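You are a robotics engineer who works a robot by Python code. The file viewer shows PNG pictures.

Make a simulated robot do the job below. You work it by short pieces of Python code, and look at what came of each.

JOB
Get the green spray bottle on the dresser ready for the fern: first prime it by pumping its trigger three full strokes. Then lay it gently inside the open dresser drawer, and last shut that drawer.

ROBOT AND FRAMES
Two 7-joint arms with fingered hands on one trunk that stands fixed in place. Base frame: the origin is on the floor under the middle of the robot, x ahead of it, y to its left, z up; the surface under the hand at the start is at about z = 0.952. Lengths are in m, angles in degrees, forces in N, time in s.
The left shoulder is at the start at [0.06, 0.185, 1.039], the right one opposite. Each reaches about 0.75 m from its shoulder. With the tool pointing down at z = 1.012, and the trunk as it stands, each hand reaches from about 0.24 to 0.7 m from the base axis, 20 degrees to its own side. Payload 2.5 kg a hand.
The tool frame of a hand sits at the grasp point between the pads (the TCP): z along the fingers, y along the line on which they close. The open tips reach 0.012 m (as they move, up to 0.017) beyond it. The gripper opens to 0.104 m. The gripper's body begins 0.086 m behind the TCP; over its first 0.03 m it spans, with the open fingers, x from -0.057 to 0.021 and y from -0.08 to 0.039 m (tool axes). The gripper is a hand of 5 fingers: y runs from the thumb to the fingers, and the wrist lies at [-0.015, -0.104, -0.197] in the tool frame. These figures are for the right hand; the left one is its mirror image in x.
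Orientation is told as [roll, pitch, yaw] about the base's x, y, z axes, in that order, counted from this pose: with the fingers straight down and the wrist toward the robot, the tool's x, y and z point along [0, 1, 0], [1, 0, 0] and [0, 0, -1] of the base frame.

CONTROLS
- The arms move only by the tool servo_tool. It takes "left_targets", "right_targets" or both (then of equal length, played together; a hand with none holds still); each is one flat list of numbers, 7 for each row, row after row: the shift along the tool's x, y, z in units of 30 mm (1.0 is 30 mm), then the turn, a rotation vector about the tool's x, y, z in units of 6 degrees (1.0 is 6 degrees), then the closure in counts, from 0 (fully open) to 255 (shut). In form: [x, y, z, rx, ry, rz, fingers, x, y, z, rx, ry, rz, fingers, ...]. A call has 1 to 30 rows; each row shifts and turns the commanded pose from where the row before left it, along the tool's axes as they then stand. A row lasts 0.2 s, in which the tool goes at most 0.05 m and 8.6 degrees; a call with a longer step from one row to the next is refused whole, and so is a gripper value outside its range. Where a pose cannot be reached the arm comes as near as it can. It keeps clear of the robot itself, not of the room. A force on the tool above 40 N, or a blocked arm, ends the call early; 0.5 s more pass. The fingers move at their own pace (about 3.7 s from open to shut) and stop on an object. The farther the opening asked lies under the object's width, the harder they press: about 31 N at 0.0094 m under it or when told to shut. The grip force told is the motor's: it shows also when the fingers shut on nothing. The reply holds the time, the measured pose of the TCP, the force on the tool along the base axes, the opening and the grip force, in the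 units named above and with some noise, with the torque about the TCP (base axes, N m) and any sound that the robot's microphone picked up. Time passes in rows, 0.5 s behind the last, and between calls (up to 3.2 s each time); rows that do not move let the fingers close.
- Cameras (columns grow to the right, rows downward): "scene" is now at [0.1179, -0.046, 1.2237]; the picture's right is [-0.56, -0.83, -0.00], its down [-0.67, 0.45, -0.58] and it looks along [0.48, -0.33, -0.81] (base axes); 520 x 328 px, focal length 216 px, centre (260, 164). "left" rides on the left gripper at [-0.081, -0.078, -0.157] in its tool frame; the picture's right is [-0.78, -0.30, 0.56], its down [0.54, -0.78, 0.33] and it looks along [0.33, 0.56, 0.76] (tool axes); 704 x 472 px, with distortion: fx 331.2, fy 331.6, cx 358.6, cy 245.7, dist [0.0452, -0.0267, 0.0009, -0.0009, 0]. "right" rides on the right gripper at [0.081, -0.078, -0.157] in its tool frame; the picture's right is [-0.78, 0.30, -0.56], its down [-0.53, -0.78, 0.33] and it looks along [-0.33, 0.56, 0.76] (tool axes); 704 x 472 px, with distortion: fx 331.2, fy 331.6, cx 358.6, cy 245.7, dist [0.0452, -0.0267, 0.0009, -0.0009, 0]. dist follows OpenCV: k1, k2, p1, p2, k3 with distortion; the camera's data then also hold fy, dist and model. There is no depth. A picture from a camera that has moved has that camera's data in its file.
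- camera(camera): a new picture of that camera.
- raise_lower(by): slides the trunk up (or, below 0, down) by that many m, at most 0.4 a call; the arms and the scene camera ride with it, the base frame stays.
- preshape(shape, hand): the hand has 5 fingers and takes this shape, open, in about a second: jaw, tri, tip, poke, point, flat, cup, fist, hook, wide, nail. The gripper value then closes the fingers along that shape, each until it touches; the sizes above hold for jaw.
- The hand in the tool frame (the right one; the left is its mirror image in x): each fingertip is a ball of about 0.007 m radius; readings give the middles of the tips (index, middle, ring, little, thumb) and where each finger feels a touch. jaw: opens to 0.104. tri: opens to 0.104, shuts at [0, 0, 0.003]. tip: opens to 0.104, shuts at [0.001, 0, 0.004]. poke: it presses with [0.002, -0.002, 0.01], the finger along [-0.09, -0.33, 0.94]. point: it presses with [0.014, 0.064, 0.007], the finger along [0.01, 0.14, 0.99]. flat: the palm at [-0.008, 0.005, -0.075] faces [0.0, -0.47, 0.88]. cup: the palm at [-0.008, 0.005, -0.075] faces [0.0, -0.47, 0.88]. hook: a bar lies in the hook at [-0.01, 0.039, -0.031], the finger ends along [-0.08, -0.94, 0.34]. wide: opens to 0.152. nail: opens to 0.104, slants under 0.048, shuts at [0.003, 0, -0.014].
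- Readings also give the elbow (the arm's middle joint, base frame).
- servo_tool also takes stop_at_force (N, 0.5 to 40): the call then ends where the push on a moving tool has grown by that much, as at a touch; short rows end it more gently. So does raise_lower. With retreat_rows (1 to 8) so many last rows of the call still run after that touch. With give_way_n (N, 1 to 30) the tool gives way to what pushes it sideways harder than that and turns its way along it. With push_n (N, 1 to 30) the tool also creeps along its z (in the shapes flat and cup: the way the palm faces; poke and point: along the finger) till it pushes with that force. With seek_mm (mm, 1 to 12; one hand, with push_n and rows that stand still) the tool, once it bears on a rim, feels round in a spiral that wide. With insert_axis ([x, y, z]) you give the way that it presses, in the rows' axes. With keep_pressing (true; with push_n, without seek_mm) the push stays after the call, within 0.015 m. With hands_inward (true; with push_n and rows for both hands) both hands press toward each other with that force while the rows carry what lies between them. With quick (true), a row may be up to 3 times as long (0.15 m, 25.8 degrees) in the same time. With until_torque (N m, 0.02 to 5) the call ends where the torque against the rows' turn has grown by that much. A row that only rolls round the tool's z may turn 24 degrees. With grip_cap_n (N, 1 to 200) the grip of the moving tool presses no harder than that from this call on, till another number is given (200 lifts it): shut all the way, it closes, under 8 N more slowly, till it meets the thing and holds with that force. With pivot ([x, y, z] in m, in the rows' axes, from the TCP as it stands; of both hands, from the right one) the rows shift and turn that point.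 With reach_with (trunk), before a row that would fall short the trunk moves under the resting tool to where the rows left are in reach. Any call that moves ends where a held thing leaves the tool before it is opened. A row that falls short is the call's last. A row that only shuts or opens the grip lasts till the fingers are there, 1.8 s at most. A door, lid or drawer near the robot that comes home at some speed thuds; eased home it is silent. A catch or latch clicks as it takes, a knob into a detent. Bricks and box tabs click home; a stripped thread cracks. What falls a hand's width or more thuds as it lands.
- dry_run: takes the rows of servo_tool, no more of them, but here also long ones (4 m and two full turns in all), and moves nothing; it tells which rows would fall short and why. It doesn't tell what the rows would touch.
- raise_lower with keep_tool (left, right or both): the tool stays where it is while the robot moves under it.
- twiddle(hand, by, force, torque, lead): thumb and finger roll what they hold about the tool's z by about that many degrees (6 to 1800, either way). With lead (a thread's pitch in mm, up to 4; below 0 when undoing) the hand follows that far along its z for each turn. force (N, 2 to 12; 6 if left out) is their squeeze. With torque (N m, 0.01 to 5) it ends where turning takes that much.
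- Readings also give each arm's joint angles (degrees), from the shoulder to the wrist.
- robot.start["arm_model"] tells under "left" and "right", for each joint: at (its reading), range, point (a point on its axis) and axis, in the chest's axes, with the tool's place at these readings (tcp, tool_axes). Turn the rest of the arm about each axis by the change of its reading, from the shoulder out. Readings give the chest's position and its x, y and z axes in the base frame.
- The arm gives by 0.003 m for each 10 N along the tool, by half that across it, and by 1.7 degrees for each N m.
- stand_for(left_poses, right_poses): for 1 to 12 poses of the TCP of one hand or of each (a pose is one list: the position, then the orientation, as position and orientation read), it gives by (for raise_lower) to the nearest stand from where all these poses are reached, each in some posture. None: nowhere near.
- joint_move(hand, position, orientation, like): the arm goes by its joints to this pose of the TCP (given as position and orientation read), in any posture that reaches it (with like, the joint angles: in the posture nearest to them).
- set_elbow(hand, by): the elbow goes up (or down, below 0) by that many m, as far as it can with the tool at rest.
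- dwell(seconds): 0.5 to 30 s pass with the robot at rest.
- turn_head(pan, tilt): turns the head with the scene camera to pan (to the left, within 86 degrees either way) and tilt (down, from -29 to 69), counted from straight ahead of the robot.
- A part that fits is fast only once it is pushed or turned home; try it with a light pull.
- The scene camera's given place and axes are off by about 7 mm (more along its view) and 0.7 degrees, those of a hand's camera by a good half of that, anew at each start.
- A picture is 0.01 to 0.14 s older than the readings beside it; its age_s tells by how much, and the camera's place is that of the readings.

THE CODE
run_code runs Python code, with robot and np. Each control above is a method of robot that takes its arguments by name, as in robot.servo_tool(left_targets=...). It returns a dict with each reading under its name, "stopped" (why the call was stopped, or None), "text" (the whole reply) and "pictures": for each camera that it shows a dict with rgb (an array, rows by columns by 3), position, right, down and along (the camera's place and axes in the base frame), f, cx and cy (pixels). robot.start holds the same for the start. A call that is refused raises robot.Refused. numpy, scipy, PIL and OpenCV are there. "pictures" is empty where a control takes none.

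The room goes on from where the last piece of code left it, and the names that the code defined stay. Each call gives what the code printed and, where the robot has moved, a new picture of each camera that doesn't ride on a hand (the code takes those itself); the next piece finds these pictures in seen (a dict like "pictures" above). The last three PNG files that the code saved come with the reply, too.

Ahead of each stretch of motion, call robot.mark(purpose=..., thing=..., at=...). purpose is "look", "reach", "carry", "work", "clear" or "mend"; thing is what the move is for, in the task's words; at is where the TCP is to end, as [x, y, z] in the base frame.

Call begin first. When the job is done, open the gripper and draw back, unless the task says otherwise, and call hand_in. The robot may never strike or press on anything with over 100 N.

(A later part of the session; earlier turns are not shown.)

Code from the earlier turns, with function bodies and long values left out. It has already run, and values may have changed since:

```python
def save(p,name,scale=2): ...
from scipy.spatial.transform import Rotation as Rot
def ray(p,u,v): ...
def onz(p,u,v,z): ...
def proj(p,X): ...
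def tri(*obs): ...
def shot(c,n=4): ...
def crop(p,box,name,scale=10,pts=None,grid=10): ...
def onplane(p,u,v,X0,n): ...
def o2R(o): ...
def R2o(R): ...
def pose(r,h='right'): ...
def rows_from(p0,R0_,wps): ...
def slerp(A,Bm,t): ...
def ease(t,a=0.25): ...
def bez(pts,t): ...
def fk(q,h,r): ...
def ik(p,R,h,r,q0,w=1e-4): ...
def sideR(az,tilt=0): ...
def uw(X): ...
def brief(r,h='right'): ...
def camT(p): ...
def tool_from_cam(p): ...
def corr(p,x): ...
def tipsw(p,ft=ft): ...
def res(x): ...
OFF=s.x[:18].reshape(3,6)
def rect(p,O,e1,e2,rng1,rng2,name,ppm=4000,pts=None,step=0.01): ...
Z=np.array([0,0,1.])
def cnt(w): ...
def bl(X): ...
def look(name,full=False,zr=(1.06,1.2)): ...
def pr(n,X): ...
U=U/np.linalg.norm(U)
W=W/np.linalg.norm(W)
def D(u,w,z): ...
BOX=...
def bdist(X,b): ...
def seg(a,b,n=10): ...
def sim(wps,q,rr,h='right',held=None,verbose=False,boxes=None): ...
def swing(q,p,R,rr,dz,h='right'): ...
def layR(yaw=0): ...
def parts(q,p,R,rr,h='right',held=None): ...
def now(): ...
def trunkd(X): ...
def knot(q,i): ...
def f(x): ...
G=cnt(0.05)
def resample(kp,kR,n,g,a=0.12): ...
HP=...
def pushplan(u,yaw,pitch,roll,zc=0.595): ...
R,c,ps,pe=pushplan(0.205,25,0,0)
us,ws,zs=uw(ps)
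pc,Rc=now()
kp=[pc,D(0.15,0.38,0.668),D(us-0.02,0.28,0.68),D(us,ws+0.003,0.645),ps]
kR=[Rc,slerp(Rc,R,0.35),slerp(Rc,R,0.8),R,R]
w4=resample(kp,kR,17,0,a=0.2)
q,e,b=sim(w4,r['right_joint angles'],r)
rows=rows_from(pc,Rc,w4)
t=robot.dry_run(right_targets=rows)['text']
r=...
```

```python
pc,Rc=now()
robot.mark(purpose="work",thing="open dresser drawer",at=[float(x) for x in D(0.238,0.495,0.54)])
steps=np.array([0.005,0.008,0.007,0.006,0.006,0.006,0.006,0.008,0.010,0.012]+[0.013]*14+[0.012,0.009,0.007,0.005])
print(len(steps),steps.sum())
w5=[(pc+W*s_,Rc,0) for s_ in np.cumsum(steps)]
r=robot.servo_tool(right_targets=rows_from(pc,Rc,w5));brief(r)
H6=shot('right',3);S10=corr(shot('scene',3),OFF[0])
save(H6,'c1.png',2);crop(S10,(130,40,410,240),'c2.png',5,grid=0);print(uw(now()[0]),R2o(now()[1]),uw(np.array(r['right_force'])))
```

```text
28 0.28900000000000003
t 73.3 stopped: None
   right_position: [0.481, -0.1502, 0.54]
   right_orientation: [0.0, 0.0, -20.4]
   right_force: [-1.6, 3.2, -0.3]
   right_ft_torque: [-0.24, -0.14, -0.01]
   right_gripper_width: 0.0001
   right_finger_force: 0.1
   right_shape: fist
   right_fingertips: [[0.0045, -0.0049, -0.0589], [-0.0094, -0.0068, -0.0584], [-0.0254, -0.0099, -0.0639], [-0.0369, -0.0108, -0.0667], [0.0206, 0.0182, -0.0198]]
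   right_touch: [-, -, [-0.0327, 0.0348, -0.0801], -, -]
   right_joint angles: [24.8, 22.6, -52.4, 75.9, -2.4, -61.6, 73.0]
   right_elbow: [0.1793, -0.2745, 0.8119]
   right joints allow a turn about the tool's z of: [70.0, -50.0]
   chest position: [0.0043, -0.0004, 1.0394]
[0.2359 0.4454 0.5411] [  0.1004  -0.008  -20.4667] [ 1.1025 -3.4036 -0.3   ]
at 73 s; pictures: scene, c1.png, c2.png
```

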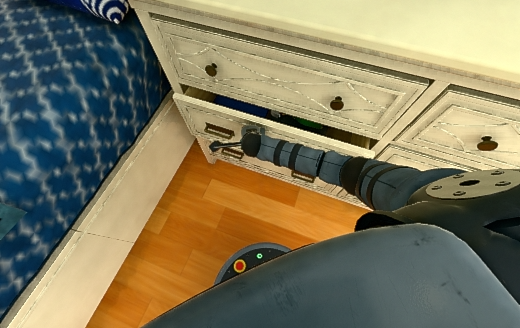

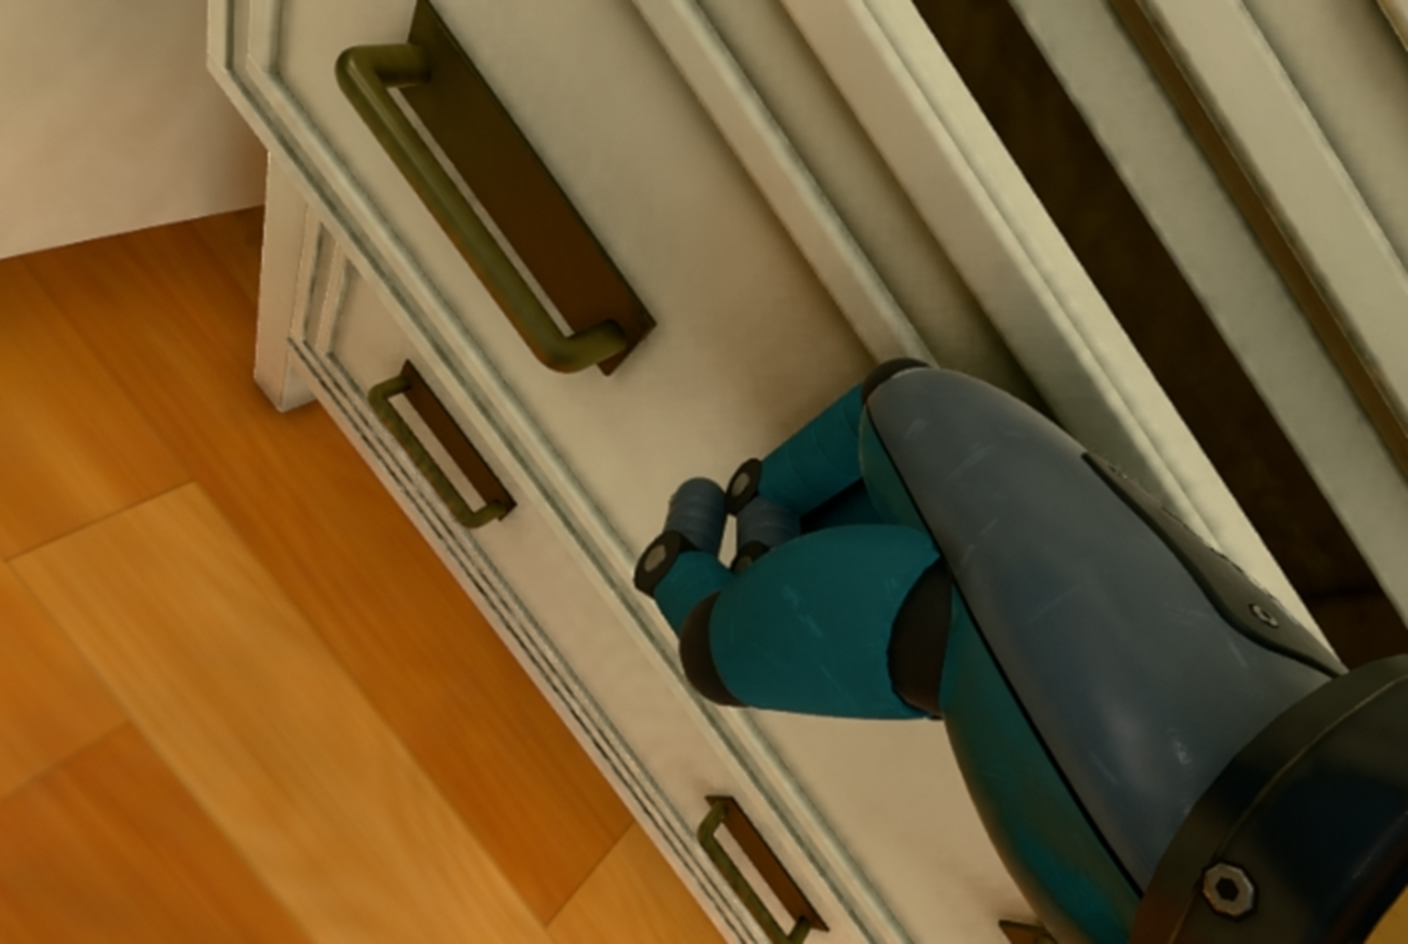

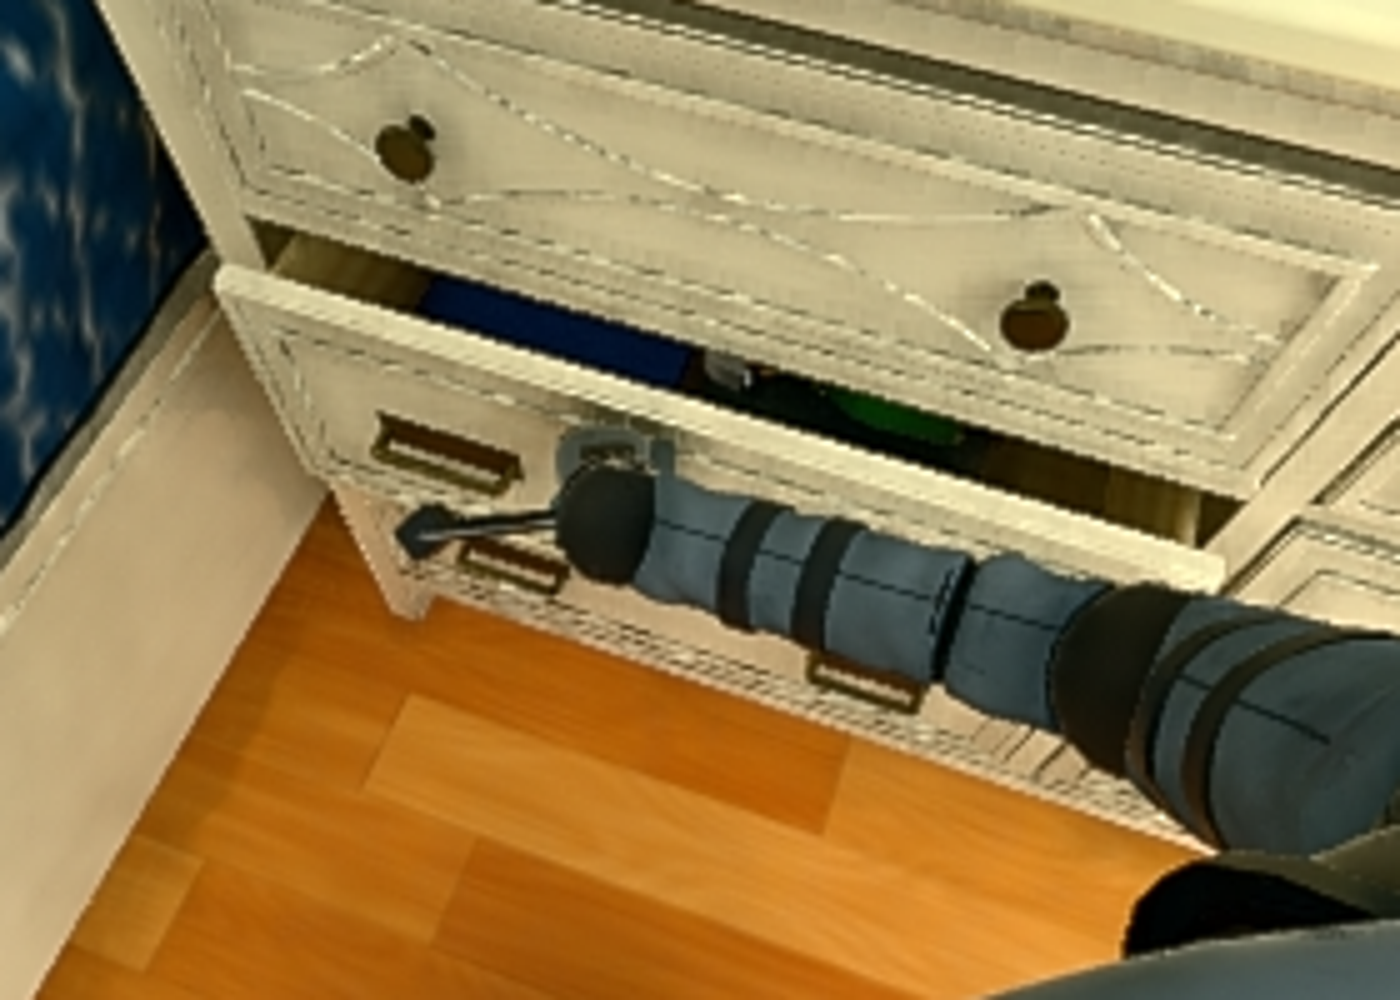

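```python
pc,Rc=now()
steps=np.array([0.0045]*9+[0.003]*10)
r=robot.servo_tool(right_targets=rows_from(pc,Rc,[(pc+W*s_,Rc,0) for s_ in np.cumsum(steps)]),stop_at_force=10);brief(r)
H7=shot('right',3);S11=corr(shot('scene',3),OFF[0]);L2=shot('left',3)
save(H7,'c1.png',2);crop(S11,(130,40,410,240),'c2.png',5,grid=0);crop(L2,(380,170,704,400),'c3.png',4,grid=0);print(uw(now()[0]),R2o(now()[1]),uw(np.array(r['right_force'])))
```

```text
t 77.0 stopped: stopped in row 16 (right hand): the force on the tool changed by as much as was asked; the commanded pose now lies on the row's line, as far along as the tool got
   right_position: [0.5175, -0.1899, 0.5409]
   right_orientation: [-0.1, -0.4, -20.6]
   right_force: [-2.6, 2.0, -0.7]
   right_ft_torque: [-0.15, -0.12, 0.01]
   right_gripper_width: 0.0001
   right_finger_force: 0.0
   right_shape: fist
   right_fingertips: [[0.0045, -0.0049, -0.0589], [-0.0094, -0.0068, -0.0584], [-0.0244, -0.0097, -0.0617], [-0.0369, -0.0108, -0.0667], [0.0206, 0.0182, -0.0198]]
   right_touch: [-, -, [-0.033, 0.0347, -0.0799], -, -]
   right_joint angles: [29.7, 22.8, -50.3, 65.7, 2.3, -54.0, 67.5]
   right_elbow: [0.1929, -0.2766, 0.8256]
   right joints allow a turn about the tool's z of: [50.0, -40.0]
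   chest position: [0.0045, -0.0007, 1.0394]
   heard: thud
   stopped in row 16 (right hand): the force on the tool changed by as much as was asked; the commanded pose now lies on the row's line, as far along as the tool got
[0.2362 0.4974 0.5411] [ -0.1658  -0.4338 -20.4976] [-0.4519 -3.249  -0.7   ]
at 77 s; pictures: scene, c1.png, c2.png, c3.png
```

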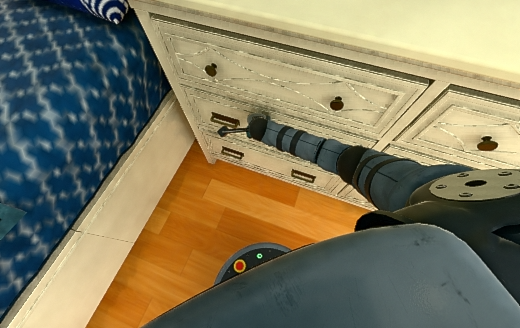

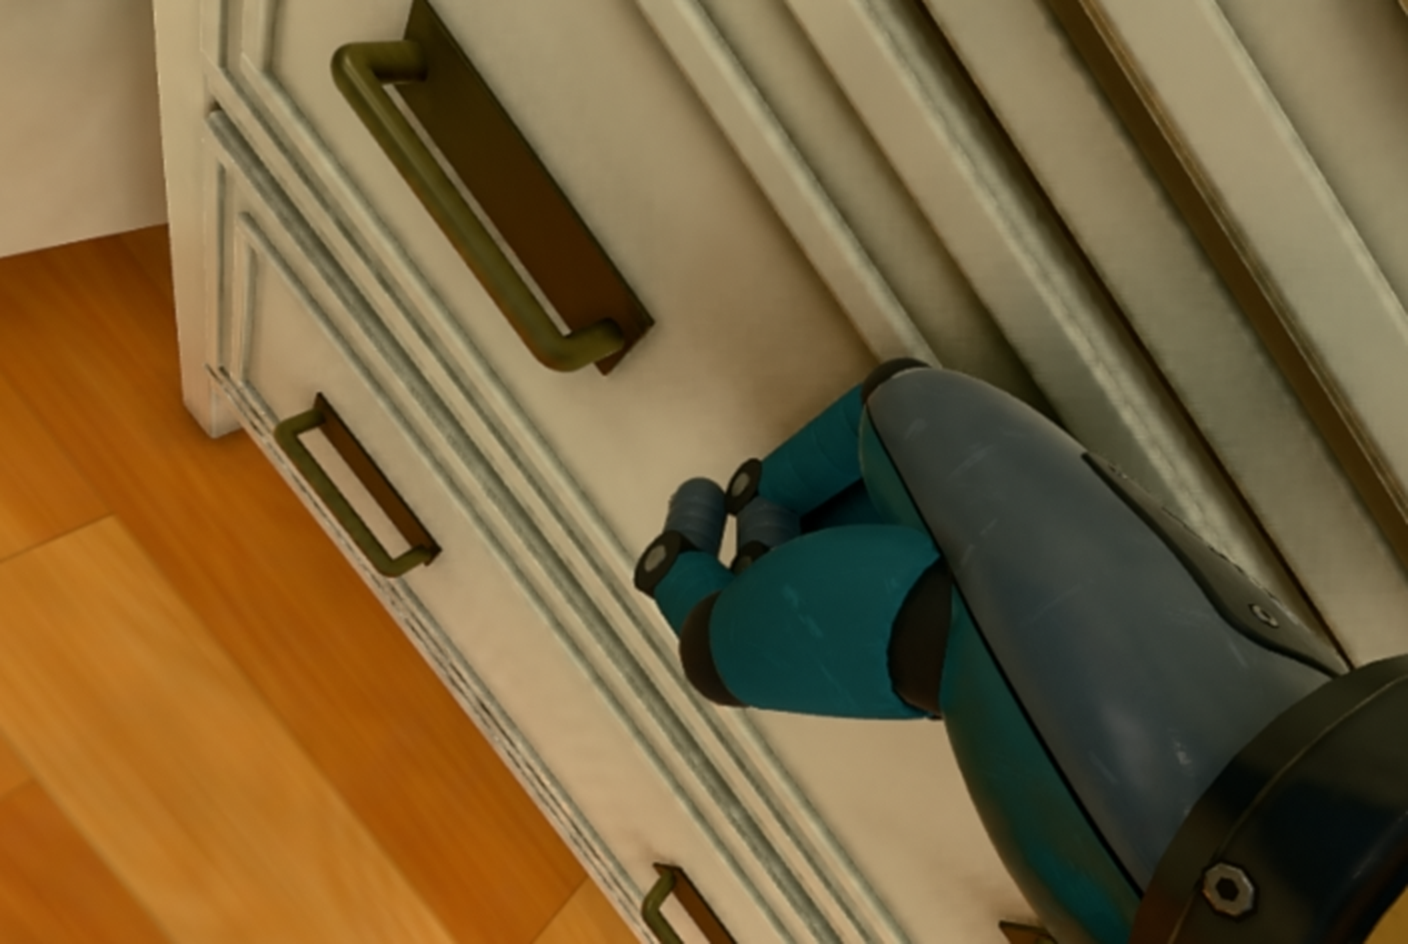

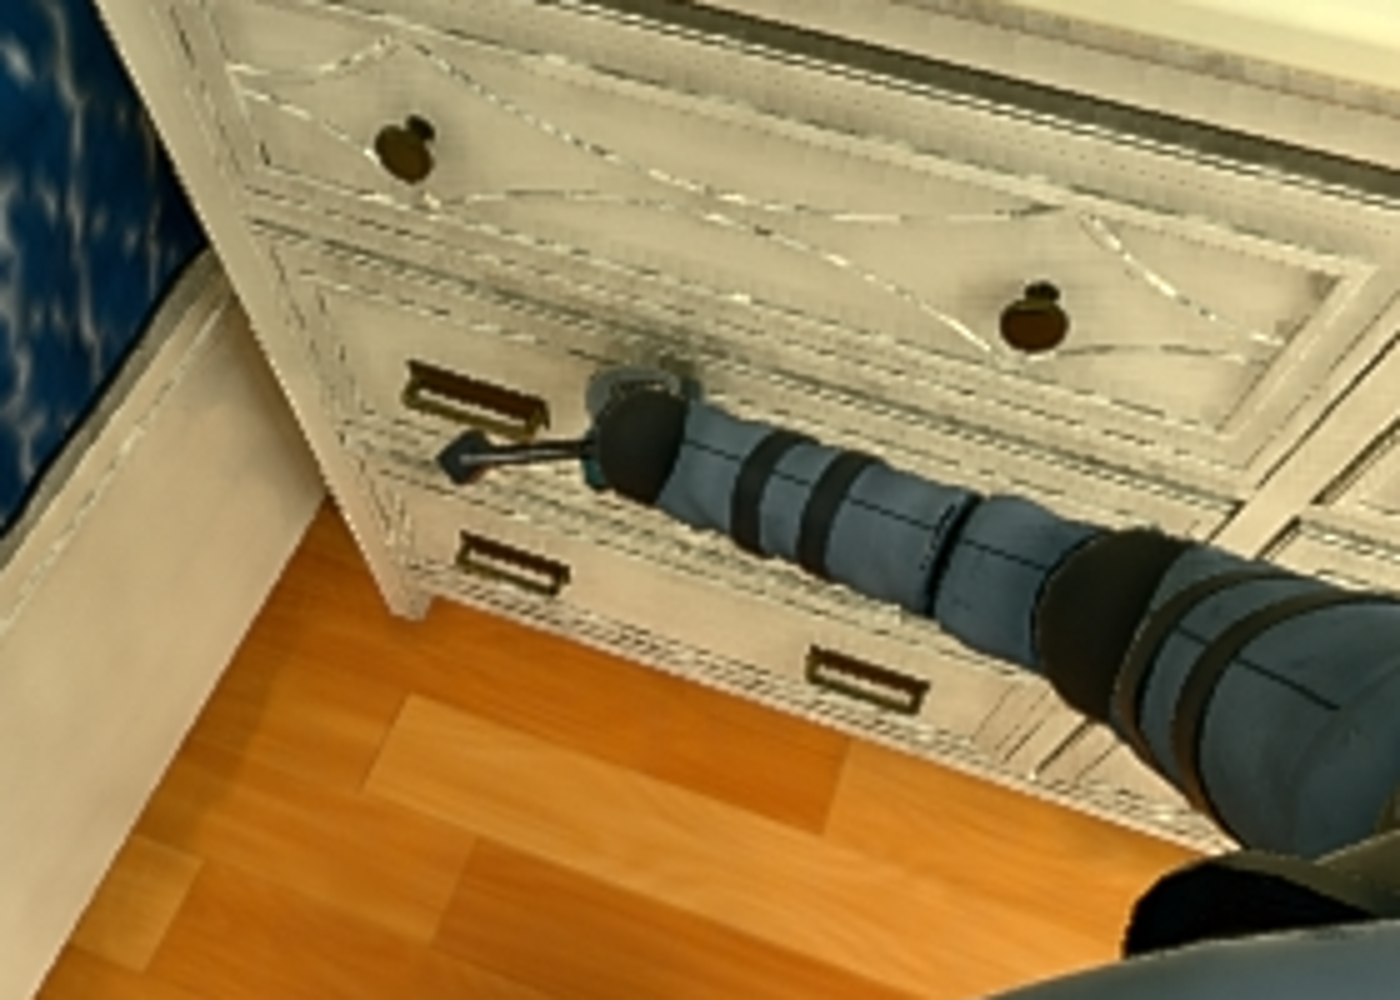

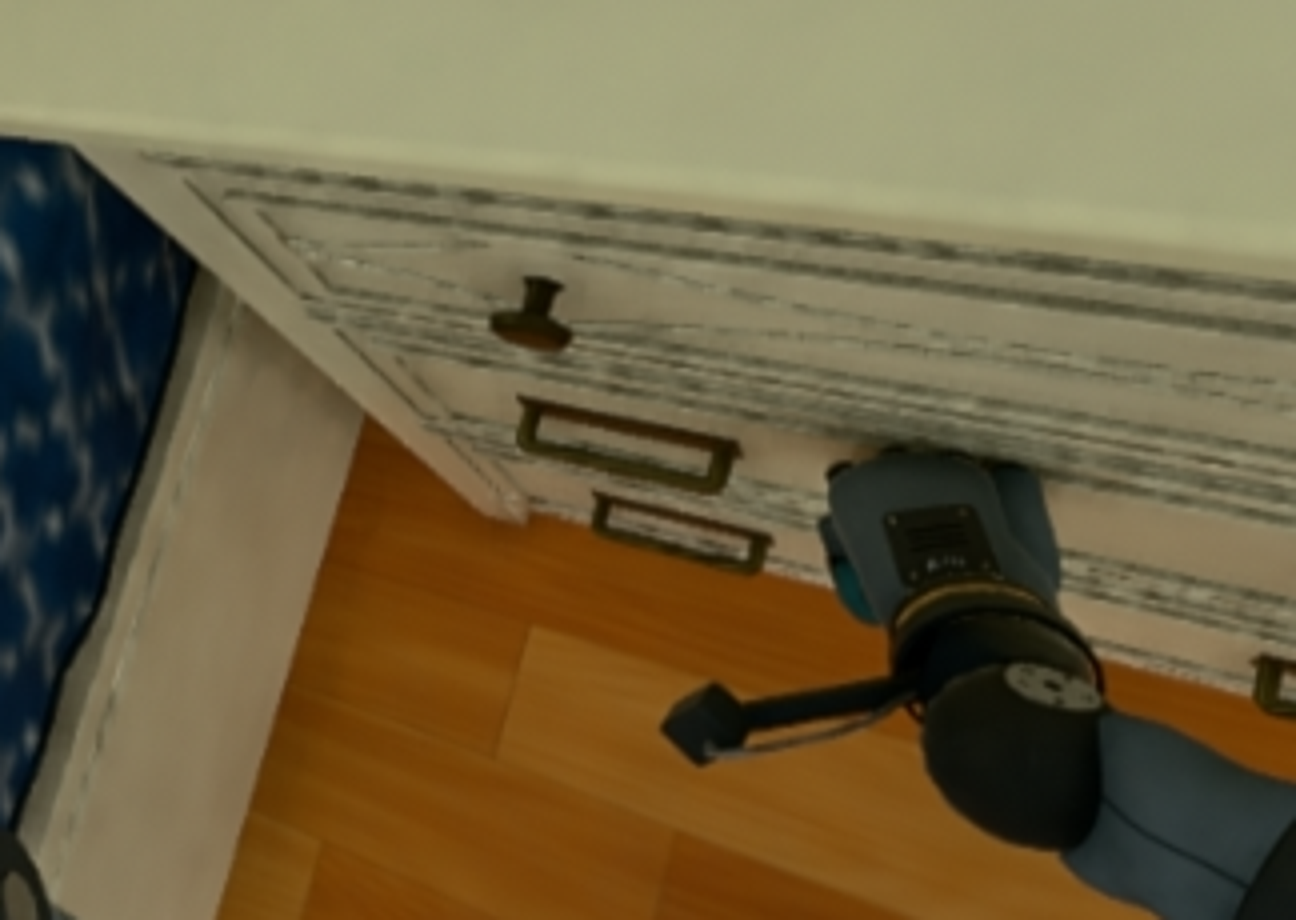

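```python
pc,Rc=now()
back=D(0.22,0.33,0.58)
robot.mark(purpose="clear",thing="dresser drawer",at=[float(x) for x in back])
n=8
r=robot.servo_tool(right_targets=rows_from(pc,Rc,[(bez([pc,pc-W*0.08,back],ease((i+1)/n)),Rc,0) for i in range(n)]));print(r['stopped'],[l for l in r['text'].split('\n') if 'heard' in l])
r=robot.preshape(shape='jaw',hand='right');brief(r)
H8=shot('right',3);S12=corr(shot('scene',3),OFF[0])
save(H8,'c1.png',2);crop(S12,(130,20,450,240),'c2.png',4,grid=0)
```

```text
None []
t 79.8 stopped: None
   right_position: [0.3891, -0.0809, 0.5827]
   right_orientation: [0.1, 0.2, -20.6]
   right_force: [-0.3, 0.1, -1.0]
   right_ft_torque: [0.0, 0.03, 0.0]
   right_gripper_width: 0.0943
   right_finger_force: 0.1
   right_shape: jaw
   right_fingertips: [[0.0062, 0.0544, 0.004], [-0.0108, 0.055, 0.0041], [-0.0267, 0.05, 0.0014], [-0.0416, 0.0485, -0.0156], [0.0022, -0.0559, 0.004]]
   right_joint angles: [14.5, 21.0, -56.2, 100.9, -12.5, -83.1, 78.5]
   right_elbow: [0.1338, -0.2668, 0.7905]
   chest position: [0.004, -0.0006, 1.0396]
at 80 s; pictures: scene, c1.png, c2.png
```

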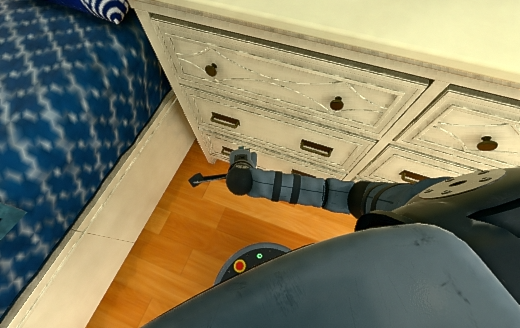

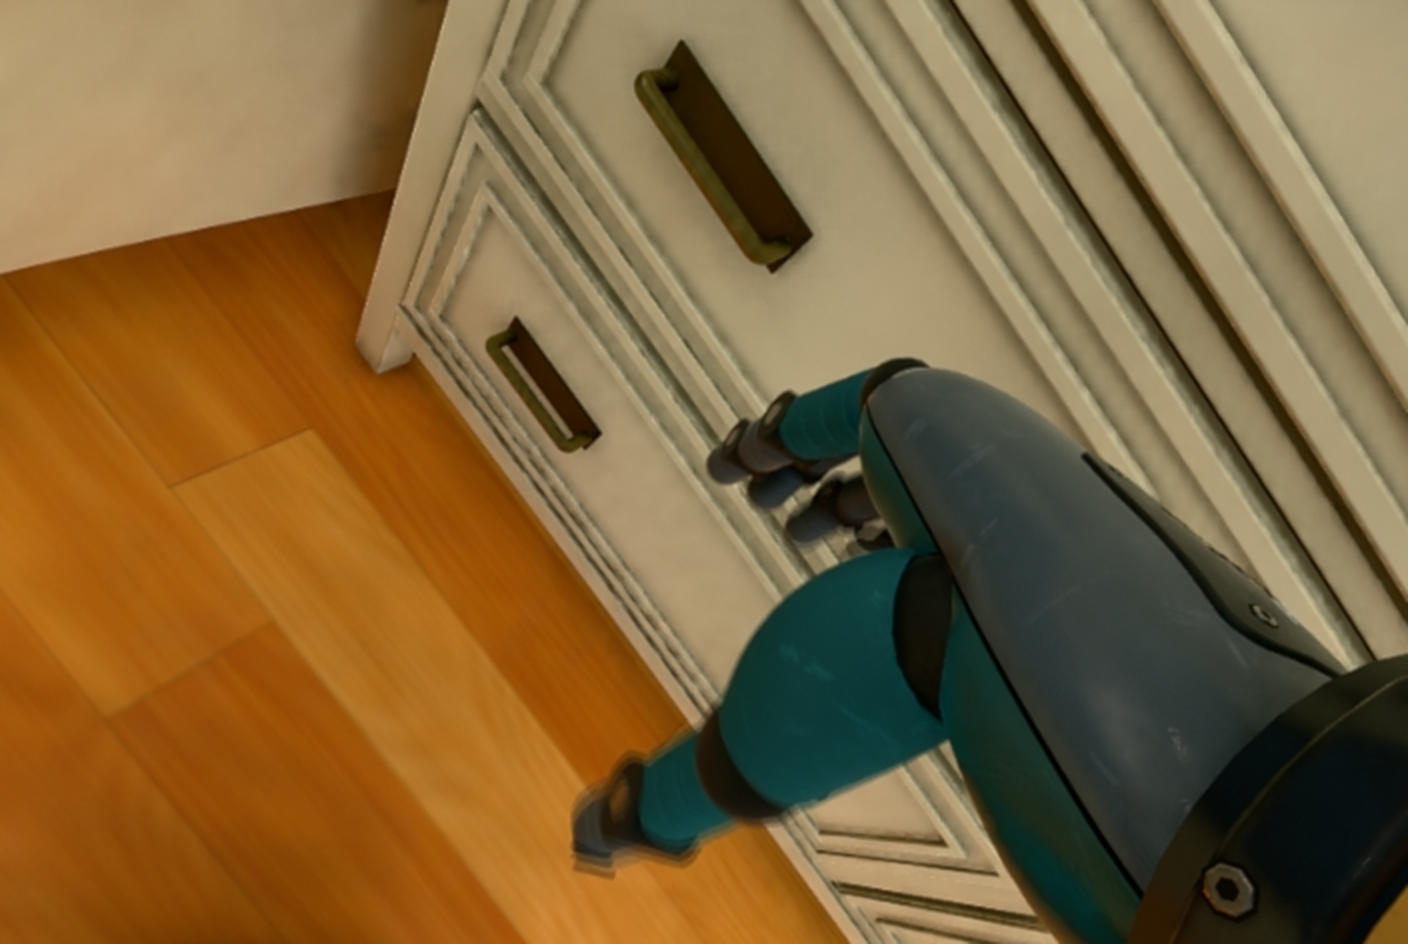

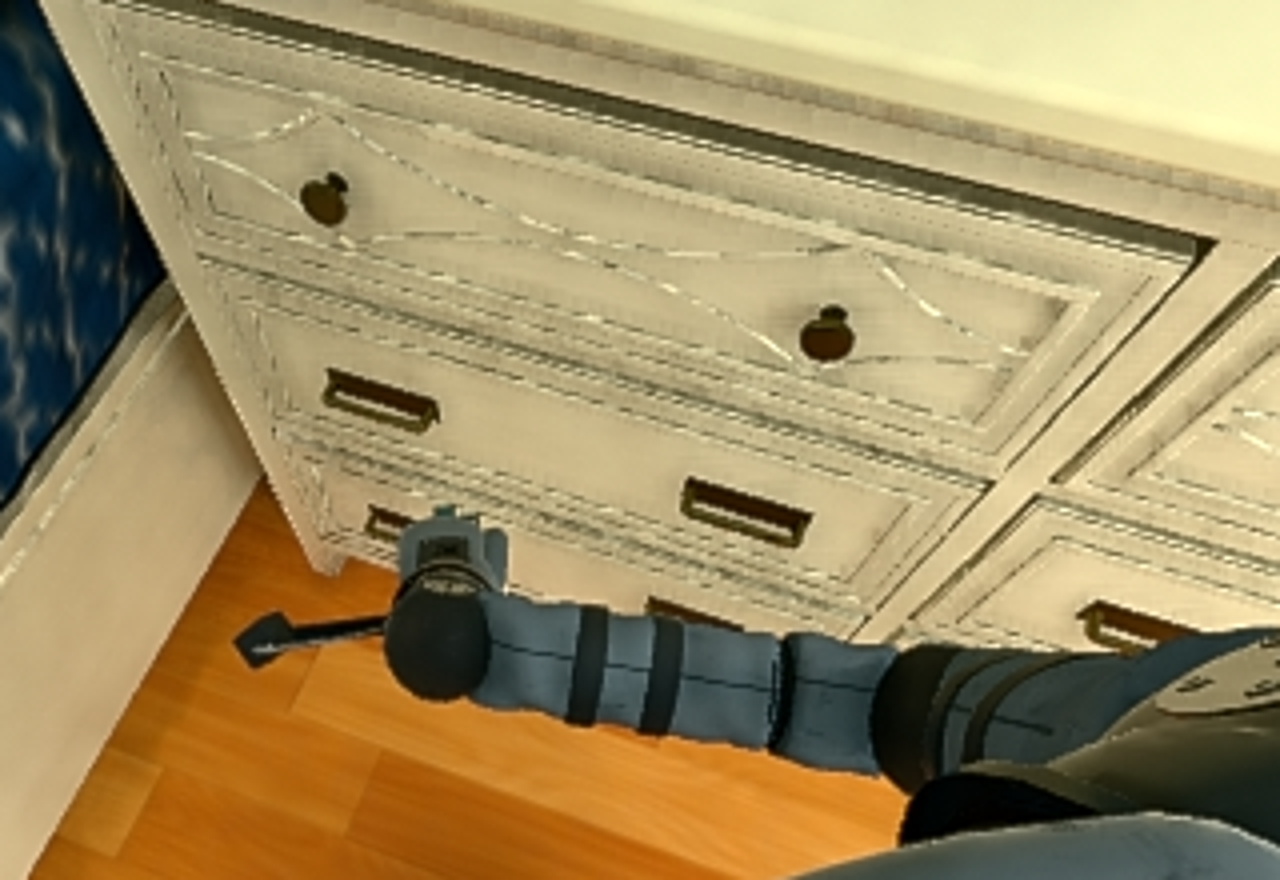

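Request:
hand_in()

```text
Handed in.
```

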